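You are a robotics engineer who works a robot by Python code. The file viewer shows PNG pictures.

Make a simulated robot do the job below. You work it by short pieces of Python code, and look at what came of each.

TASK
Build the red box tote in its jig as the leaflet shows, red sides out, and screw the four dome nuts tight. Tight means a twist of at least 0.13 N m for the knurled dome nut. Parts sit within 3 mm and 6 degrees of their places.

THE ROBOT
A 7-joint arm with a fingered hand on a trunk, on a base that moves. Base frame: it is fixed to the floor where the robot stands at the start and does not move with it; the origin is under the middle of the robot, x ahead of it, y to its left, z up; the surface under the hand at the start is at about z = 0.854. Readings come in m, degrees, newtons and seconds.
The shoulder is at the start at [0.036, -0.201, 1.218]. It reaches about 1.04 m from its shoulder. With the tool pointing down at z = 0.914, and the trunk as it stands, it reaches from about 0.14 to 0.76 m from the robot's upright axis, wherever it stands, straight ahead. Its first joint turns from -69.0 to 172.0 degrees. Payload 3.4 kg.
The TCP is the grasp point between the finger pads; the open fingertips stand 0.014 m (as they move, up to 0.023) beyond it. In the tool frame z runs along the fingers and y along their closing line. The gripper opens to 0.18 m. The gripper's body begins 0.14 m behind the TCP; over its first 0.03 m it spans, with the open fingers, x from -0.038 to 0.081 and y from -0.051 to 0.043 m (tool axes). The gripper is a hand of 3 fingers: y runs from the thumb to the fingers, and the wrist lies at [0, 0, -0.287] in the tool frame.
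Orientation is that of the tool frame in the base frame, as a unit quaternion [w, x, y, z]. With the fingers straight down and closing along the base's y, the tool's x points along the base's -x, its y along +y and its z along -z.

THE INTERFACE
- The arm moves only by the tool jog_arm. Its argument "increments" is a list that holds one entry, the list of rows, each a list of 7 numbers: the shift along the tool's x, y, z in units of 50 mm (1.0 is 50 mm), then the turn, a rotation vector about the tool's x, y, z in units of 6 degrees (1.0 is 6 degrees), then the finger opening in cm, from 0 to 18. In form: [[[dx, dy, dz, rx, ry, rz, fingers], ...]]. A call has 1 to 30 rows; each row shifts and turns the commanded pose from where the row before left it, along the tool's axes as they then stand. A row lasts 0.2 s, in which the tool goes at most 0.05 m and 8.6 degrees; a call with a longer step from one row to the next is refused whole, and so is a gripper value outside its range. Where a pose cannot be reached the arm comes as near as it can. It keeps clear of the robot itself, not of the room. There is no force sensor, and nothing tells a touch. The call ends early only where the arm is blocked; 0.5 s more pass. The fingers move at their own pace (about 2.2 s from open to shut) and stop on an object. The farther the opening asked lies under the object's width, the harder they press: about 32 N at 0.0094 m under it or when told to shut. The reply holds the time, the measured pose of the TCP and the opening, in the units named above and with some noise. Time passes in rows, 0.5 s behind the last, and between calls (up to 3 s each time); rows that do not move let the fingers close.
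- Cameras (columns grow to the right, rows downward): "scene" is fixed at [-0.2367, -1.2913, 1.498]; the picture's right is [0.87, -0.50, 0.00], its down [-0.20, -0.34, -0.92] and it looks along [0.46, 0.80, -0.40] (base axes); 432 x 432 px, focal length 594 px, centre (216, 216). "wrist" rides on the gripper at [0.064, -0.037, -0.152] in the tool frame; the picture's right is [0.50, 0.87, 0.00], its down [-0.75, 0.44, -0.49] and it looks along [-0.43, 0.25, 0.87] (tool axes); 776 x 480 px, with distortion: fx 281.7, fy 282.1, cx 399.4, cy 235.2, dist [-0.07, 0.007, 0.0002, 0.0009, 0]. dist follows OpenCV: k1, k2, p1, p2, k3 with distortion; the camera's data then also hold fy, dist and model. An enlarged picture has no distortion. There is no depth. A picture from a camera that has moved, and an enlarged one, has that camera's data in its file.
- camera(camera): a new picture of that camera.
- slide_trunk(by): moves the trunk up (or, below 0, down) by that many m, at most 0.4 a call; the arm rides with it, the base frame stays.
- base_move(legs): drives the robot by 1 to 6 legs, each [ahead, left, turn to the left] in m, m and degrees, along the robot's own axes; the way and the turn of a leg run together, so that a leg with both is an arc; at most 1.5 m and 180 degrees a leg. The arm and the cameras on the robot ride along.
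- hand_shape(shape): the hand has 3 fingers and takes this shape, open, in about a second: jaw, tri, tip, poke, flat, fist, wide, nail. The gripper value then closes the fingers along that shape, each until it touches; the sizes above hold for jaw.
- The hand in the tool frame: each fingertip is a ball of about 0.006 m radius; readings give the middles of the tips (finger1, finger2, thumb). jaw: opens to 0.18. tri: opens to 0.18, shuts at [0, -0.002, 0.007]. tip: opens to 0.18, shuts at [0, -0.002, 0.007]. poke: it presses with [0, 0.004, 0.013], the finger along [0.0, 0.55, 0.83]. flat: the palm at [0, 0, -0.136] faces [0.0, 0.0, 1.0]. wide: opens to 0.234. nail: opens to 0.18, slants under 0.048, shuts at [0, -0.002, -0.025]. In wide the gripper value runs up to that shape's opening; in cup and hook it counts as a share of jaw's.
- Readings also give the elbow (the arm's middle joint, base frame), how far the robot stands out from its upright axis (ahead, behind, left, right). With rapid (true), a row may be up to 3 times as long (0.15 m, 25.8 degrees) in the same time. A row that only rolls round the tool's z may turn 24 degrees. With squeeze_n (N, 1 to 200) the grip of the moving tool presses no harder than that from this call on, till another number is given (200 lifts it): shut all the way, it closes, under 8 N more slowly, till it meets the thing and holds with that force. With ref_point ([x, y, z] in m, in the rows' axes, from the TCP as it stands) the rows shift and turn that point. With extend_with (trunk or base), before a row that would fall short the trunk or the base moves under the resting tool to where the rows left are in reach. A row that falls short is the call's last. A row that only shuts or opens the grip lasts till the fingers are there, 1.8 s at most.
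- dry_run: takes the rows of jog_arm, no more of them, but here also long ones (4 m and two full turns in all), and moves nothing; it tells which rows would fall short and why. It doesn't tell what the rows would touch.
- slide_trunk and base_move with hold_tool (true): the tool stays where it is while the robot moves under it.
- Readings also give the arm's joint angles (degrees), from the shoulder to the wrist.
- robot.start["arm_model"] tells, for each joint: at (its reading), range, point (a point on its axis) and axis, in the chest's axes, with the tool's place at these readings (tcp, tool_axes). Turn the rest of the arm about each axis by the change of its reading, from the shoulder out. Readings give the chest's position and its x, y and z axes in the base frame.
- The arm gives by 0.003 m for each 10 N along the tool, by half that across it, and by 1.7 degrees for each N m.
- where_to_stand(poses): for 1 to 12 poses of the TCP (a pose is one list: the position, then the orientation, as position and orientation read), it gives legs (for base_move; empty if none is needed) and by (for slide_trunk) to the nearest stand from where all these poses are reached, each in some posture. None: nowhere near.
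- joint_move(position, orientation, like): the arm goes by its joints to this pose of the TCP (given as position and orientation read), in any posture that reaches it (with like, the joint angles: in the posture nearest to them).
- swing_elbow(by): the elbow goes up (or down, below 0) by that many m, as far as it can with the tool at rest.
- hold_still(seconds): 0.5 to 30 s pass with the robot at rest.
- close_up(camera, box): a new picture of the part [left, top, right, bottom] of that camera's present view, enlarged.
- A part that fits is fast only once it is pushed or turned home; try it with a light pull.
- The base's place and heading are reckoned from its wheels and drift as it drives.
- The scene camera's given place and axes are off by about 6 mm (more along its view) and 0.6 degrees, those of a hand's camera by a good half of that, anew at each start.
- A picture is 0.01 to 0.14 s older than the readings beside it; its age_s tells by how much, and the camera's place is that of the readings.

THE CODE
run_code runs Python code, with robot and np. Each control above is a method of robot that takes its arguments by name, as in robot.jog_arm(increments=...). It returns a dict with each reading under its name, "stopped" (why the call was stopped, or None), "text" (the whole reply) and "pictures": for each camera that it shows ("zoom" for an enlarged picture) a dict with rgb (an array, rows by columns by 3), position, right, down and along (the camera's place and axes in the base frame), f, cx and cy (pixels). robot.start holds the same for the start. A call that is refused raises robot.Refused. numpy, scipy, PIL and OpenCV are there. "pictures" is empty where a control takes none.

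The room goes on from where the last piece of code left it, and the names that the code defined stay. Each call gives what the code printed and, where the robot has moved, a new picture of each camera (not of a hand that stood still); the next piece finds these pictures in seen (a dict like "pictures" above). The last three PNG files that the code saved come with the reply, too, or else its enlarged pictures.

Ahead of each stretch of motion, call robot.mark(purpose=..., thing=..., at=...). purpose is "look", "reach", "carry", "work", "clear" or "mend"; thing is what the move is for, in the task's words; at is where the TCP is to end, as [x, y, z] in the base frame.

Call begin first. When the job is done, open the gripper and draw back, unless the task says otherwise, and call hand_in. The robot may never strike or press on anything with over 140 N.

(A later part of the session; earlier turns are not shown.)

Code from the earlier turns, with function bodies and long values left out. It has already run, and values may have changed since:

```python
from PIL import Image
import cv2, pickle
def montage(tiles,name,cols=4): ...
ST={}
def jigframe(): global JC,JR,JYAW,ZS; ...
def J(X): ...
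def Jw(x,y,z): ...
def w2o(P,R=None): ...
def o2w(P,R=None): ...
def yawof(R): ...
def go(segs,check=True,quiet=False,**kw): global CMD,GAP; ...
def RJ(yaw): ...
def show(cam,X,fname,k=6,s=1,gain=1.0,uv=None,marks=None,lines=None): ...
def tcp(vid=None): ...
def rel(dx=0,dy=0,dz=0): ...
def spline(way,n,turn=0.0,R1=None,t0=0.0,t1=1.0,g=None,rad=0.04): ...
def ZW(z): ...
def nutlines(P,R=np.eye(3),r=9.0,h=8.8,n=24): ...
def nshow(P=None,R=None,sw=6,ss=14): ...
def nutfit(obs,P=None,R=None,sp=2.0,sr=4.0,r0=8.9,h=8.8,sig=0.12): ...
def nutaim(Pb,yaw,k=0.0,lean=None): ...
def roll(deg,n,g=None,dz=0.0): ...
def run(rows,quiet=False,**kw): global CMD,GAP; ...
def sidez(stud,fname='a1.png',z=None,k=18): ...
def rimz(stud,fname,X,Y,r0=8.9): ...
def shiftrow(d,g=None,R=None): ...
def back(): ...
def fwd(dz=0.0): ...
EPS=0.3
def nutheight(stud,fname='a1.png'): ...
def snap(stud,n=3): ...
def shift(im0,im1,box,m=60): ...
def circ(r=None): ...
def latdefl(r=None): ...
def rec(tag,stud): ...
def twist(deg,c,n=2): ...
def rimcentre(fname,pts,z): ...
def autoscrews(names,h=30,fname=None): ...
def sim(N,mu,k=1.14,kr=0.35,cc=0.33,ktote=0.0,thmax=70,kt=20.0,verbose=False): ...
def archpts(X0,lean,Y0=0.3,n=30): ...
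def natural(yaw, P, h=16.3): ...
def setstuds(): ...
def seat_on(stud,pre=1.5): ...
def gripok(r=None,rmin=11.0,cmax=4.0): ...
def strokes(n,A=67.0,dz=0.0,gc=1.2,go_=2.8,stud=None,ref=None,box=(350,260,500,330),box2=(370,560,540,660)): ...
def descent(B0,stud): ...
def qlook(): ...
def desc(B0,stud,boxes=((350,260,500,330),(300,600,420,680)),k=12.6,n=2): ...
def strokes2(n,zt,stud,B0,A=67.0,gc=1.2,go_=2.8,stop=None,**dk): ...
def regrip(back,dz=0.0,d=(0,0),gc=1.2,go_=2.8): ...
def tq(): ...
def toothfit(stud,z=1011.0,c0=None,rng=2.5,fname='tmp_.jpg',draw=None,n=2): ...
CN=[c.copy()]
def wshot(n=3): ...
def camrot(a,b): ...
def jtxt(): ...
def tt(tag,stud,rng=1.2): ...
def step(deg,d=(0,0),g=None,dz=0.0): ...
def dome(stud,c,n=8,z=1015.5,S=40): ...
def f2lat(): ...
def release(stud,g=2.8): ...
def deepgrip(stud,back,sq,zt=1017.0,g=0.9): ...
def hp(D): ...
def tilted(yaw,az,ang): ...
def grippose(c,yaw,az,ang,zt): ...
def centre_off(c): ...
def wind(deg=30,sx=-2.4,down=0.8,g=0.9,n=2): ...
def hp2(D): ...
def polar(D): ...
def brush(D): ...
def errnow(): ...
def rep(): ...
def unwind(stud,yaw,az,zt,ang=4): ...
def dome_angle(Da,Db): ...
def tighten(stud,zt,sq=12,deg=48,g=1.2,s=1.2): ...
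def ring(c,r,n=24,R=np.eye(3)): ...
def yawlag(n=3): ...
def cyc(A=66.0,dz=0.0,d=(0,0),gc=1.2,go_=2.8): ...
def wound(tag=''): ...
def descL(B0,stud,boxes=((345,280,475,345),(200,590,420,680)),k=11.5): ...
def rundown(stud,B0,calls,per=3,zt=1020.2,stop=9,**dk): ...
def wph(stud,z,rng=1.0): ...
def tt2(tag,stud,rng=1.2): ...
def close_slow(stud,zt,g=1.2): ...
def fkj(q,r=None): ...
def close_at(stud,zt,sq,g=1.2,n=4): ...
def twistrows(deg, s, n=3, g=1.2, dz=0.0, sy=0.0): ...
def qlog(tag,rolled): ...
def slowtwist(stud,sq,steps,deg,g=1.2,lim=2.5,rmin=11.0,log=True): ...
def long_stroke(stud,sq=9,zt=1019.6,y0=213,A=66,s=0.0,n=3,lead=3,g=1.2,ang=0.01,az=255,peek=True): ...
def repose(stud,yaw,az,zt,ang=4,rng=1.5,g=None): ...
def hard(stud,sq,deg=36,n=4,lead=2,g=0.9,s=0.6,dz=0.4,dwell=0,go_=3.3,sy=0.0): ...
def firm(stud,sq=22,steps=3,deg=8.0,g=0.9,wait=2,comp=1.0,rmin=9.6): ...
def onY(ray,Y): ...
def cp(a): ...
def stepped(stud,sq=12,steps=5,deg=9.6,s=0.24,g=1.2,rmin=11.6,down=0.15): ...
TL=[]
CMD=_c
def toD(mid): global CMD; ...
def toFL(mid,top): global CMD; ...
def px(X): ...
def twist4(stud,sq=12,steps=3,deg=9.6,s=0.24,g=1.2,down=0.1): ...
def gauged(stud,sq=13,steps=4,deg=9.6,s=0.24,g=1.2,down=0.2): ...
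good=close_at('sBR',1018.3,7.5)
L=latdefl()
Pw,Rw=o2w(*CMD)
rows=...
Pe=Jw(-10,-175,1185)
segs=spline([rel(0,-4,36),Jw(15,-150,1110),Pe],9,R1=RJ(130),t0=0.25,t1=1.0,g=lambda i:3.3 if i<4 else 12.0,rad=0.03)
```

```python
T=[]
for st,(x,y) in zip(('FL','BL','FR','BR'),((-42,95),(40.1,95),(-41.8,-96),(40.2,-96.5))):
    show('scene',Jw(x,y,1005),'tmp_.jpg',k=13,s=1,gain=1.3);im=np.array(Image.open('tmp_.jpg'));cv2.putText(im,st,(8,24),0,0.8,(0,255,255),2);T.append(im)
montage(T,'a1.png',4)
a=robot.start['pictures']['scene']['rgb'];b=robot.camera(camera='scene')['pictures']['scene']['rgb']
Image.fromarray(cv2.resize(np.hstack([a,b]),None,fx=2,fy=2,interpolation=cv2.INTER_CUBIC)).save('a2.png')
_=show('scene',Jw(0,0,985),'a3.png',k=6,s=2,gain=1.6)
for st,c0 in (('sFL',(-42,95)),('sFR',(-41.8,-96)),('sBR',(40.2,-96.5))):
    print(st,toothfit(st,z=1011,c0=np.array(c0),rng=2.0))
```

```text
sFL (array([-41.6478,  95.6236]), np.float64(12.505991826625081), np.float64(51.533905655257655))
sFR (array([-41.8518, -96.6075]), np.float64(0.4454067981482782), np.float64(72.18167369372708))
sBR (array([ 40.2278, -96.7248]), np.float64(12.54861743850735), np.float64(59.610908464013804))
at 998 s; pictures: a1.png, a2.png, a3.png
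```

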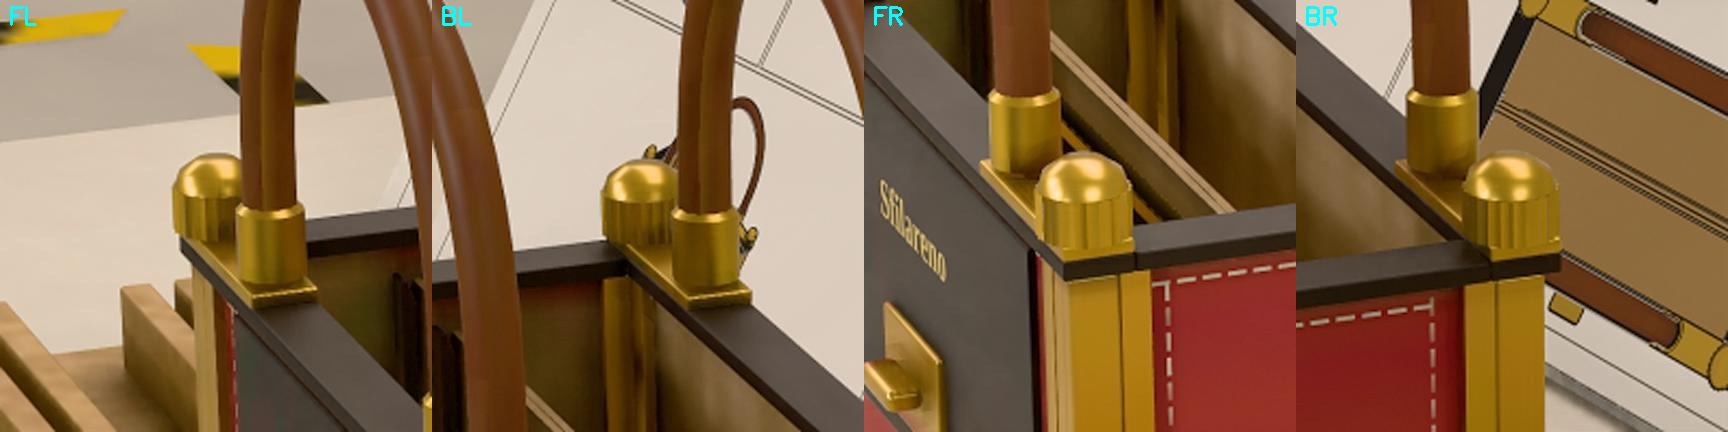

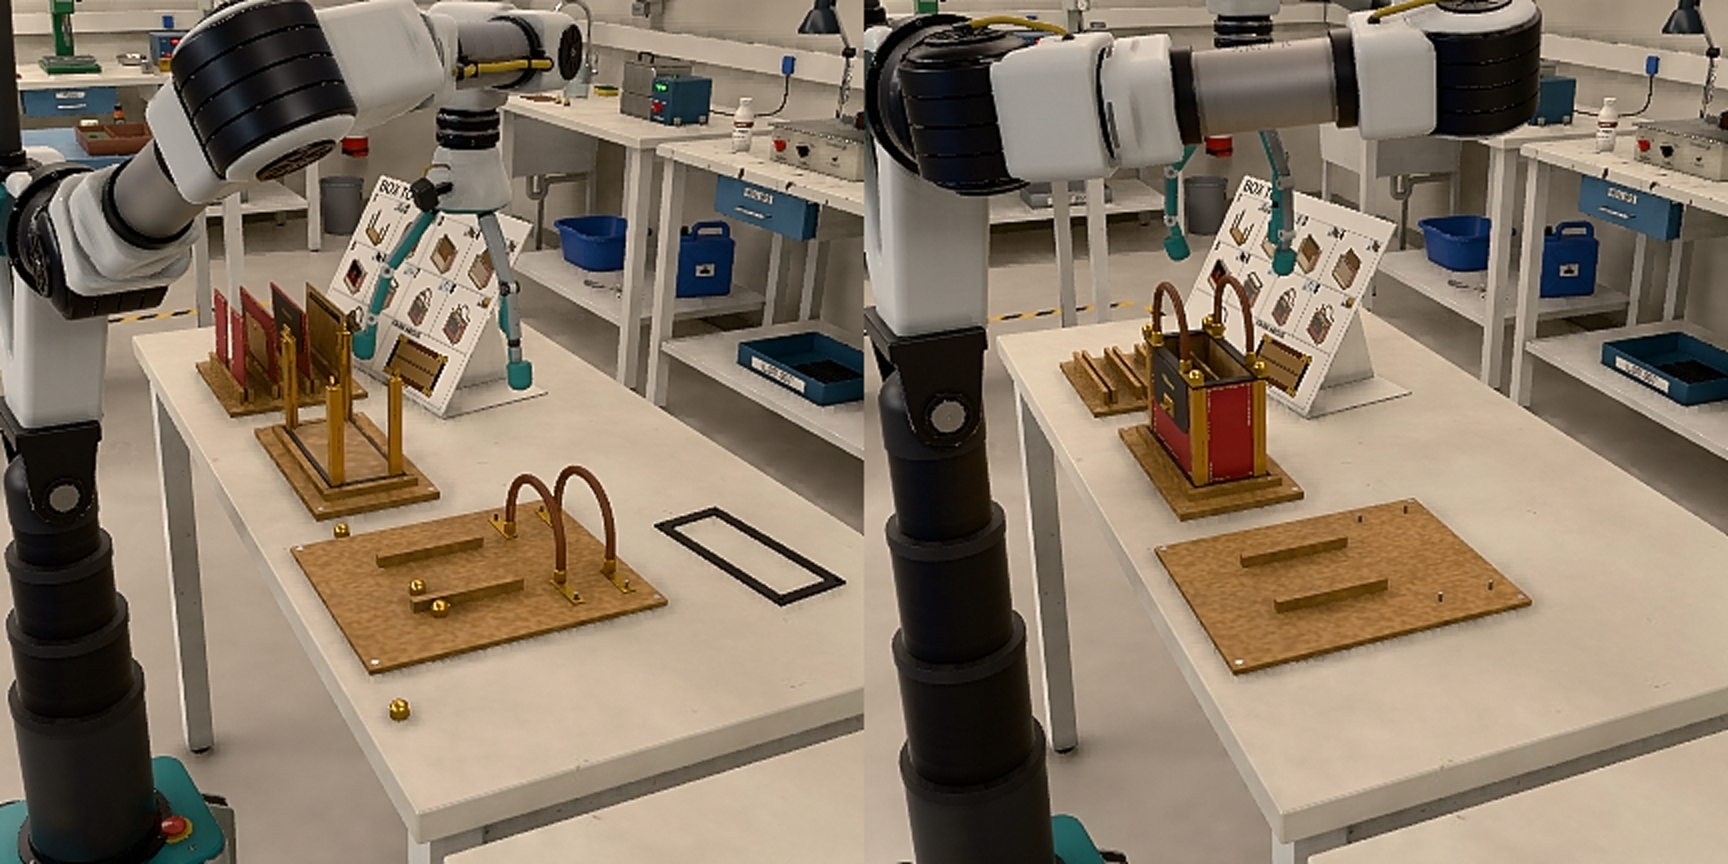

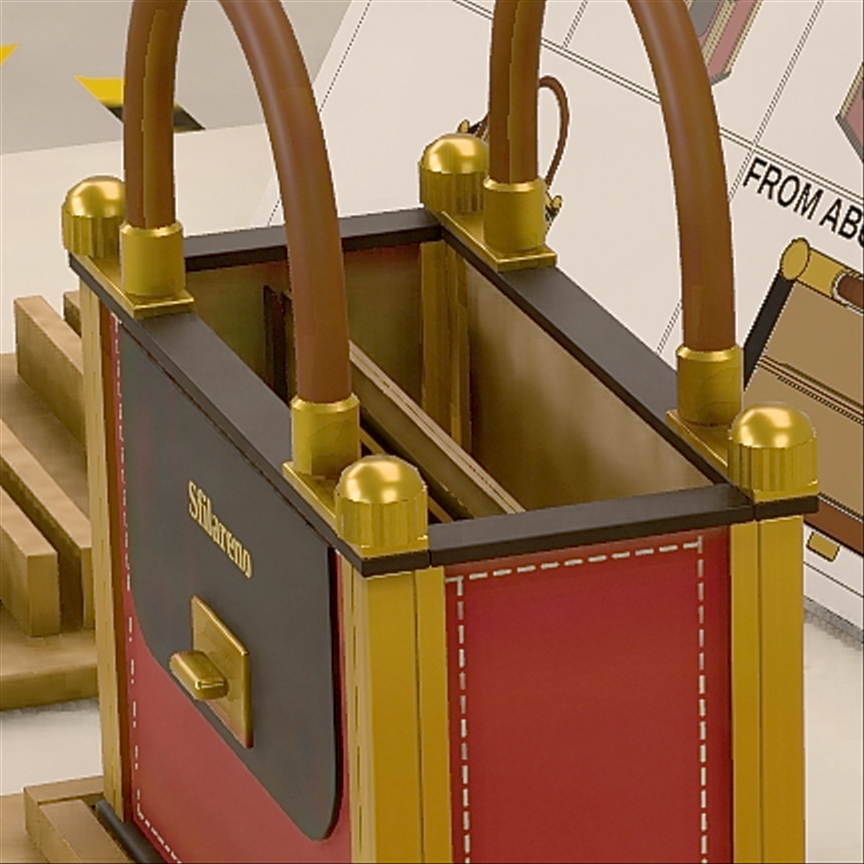

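Request:
hand_in()

```text
Handed in.
```

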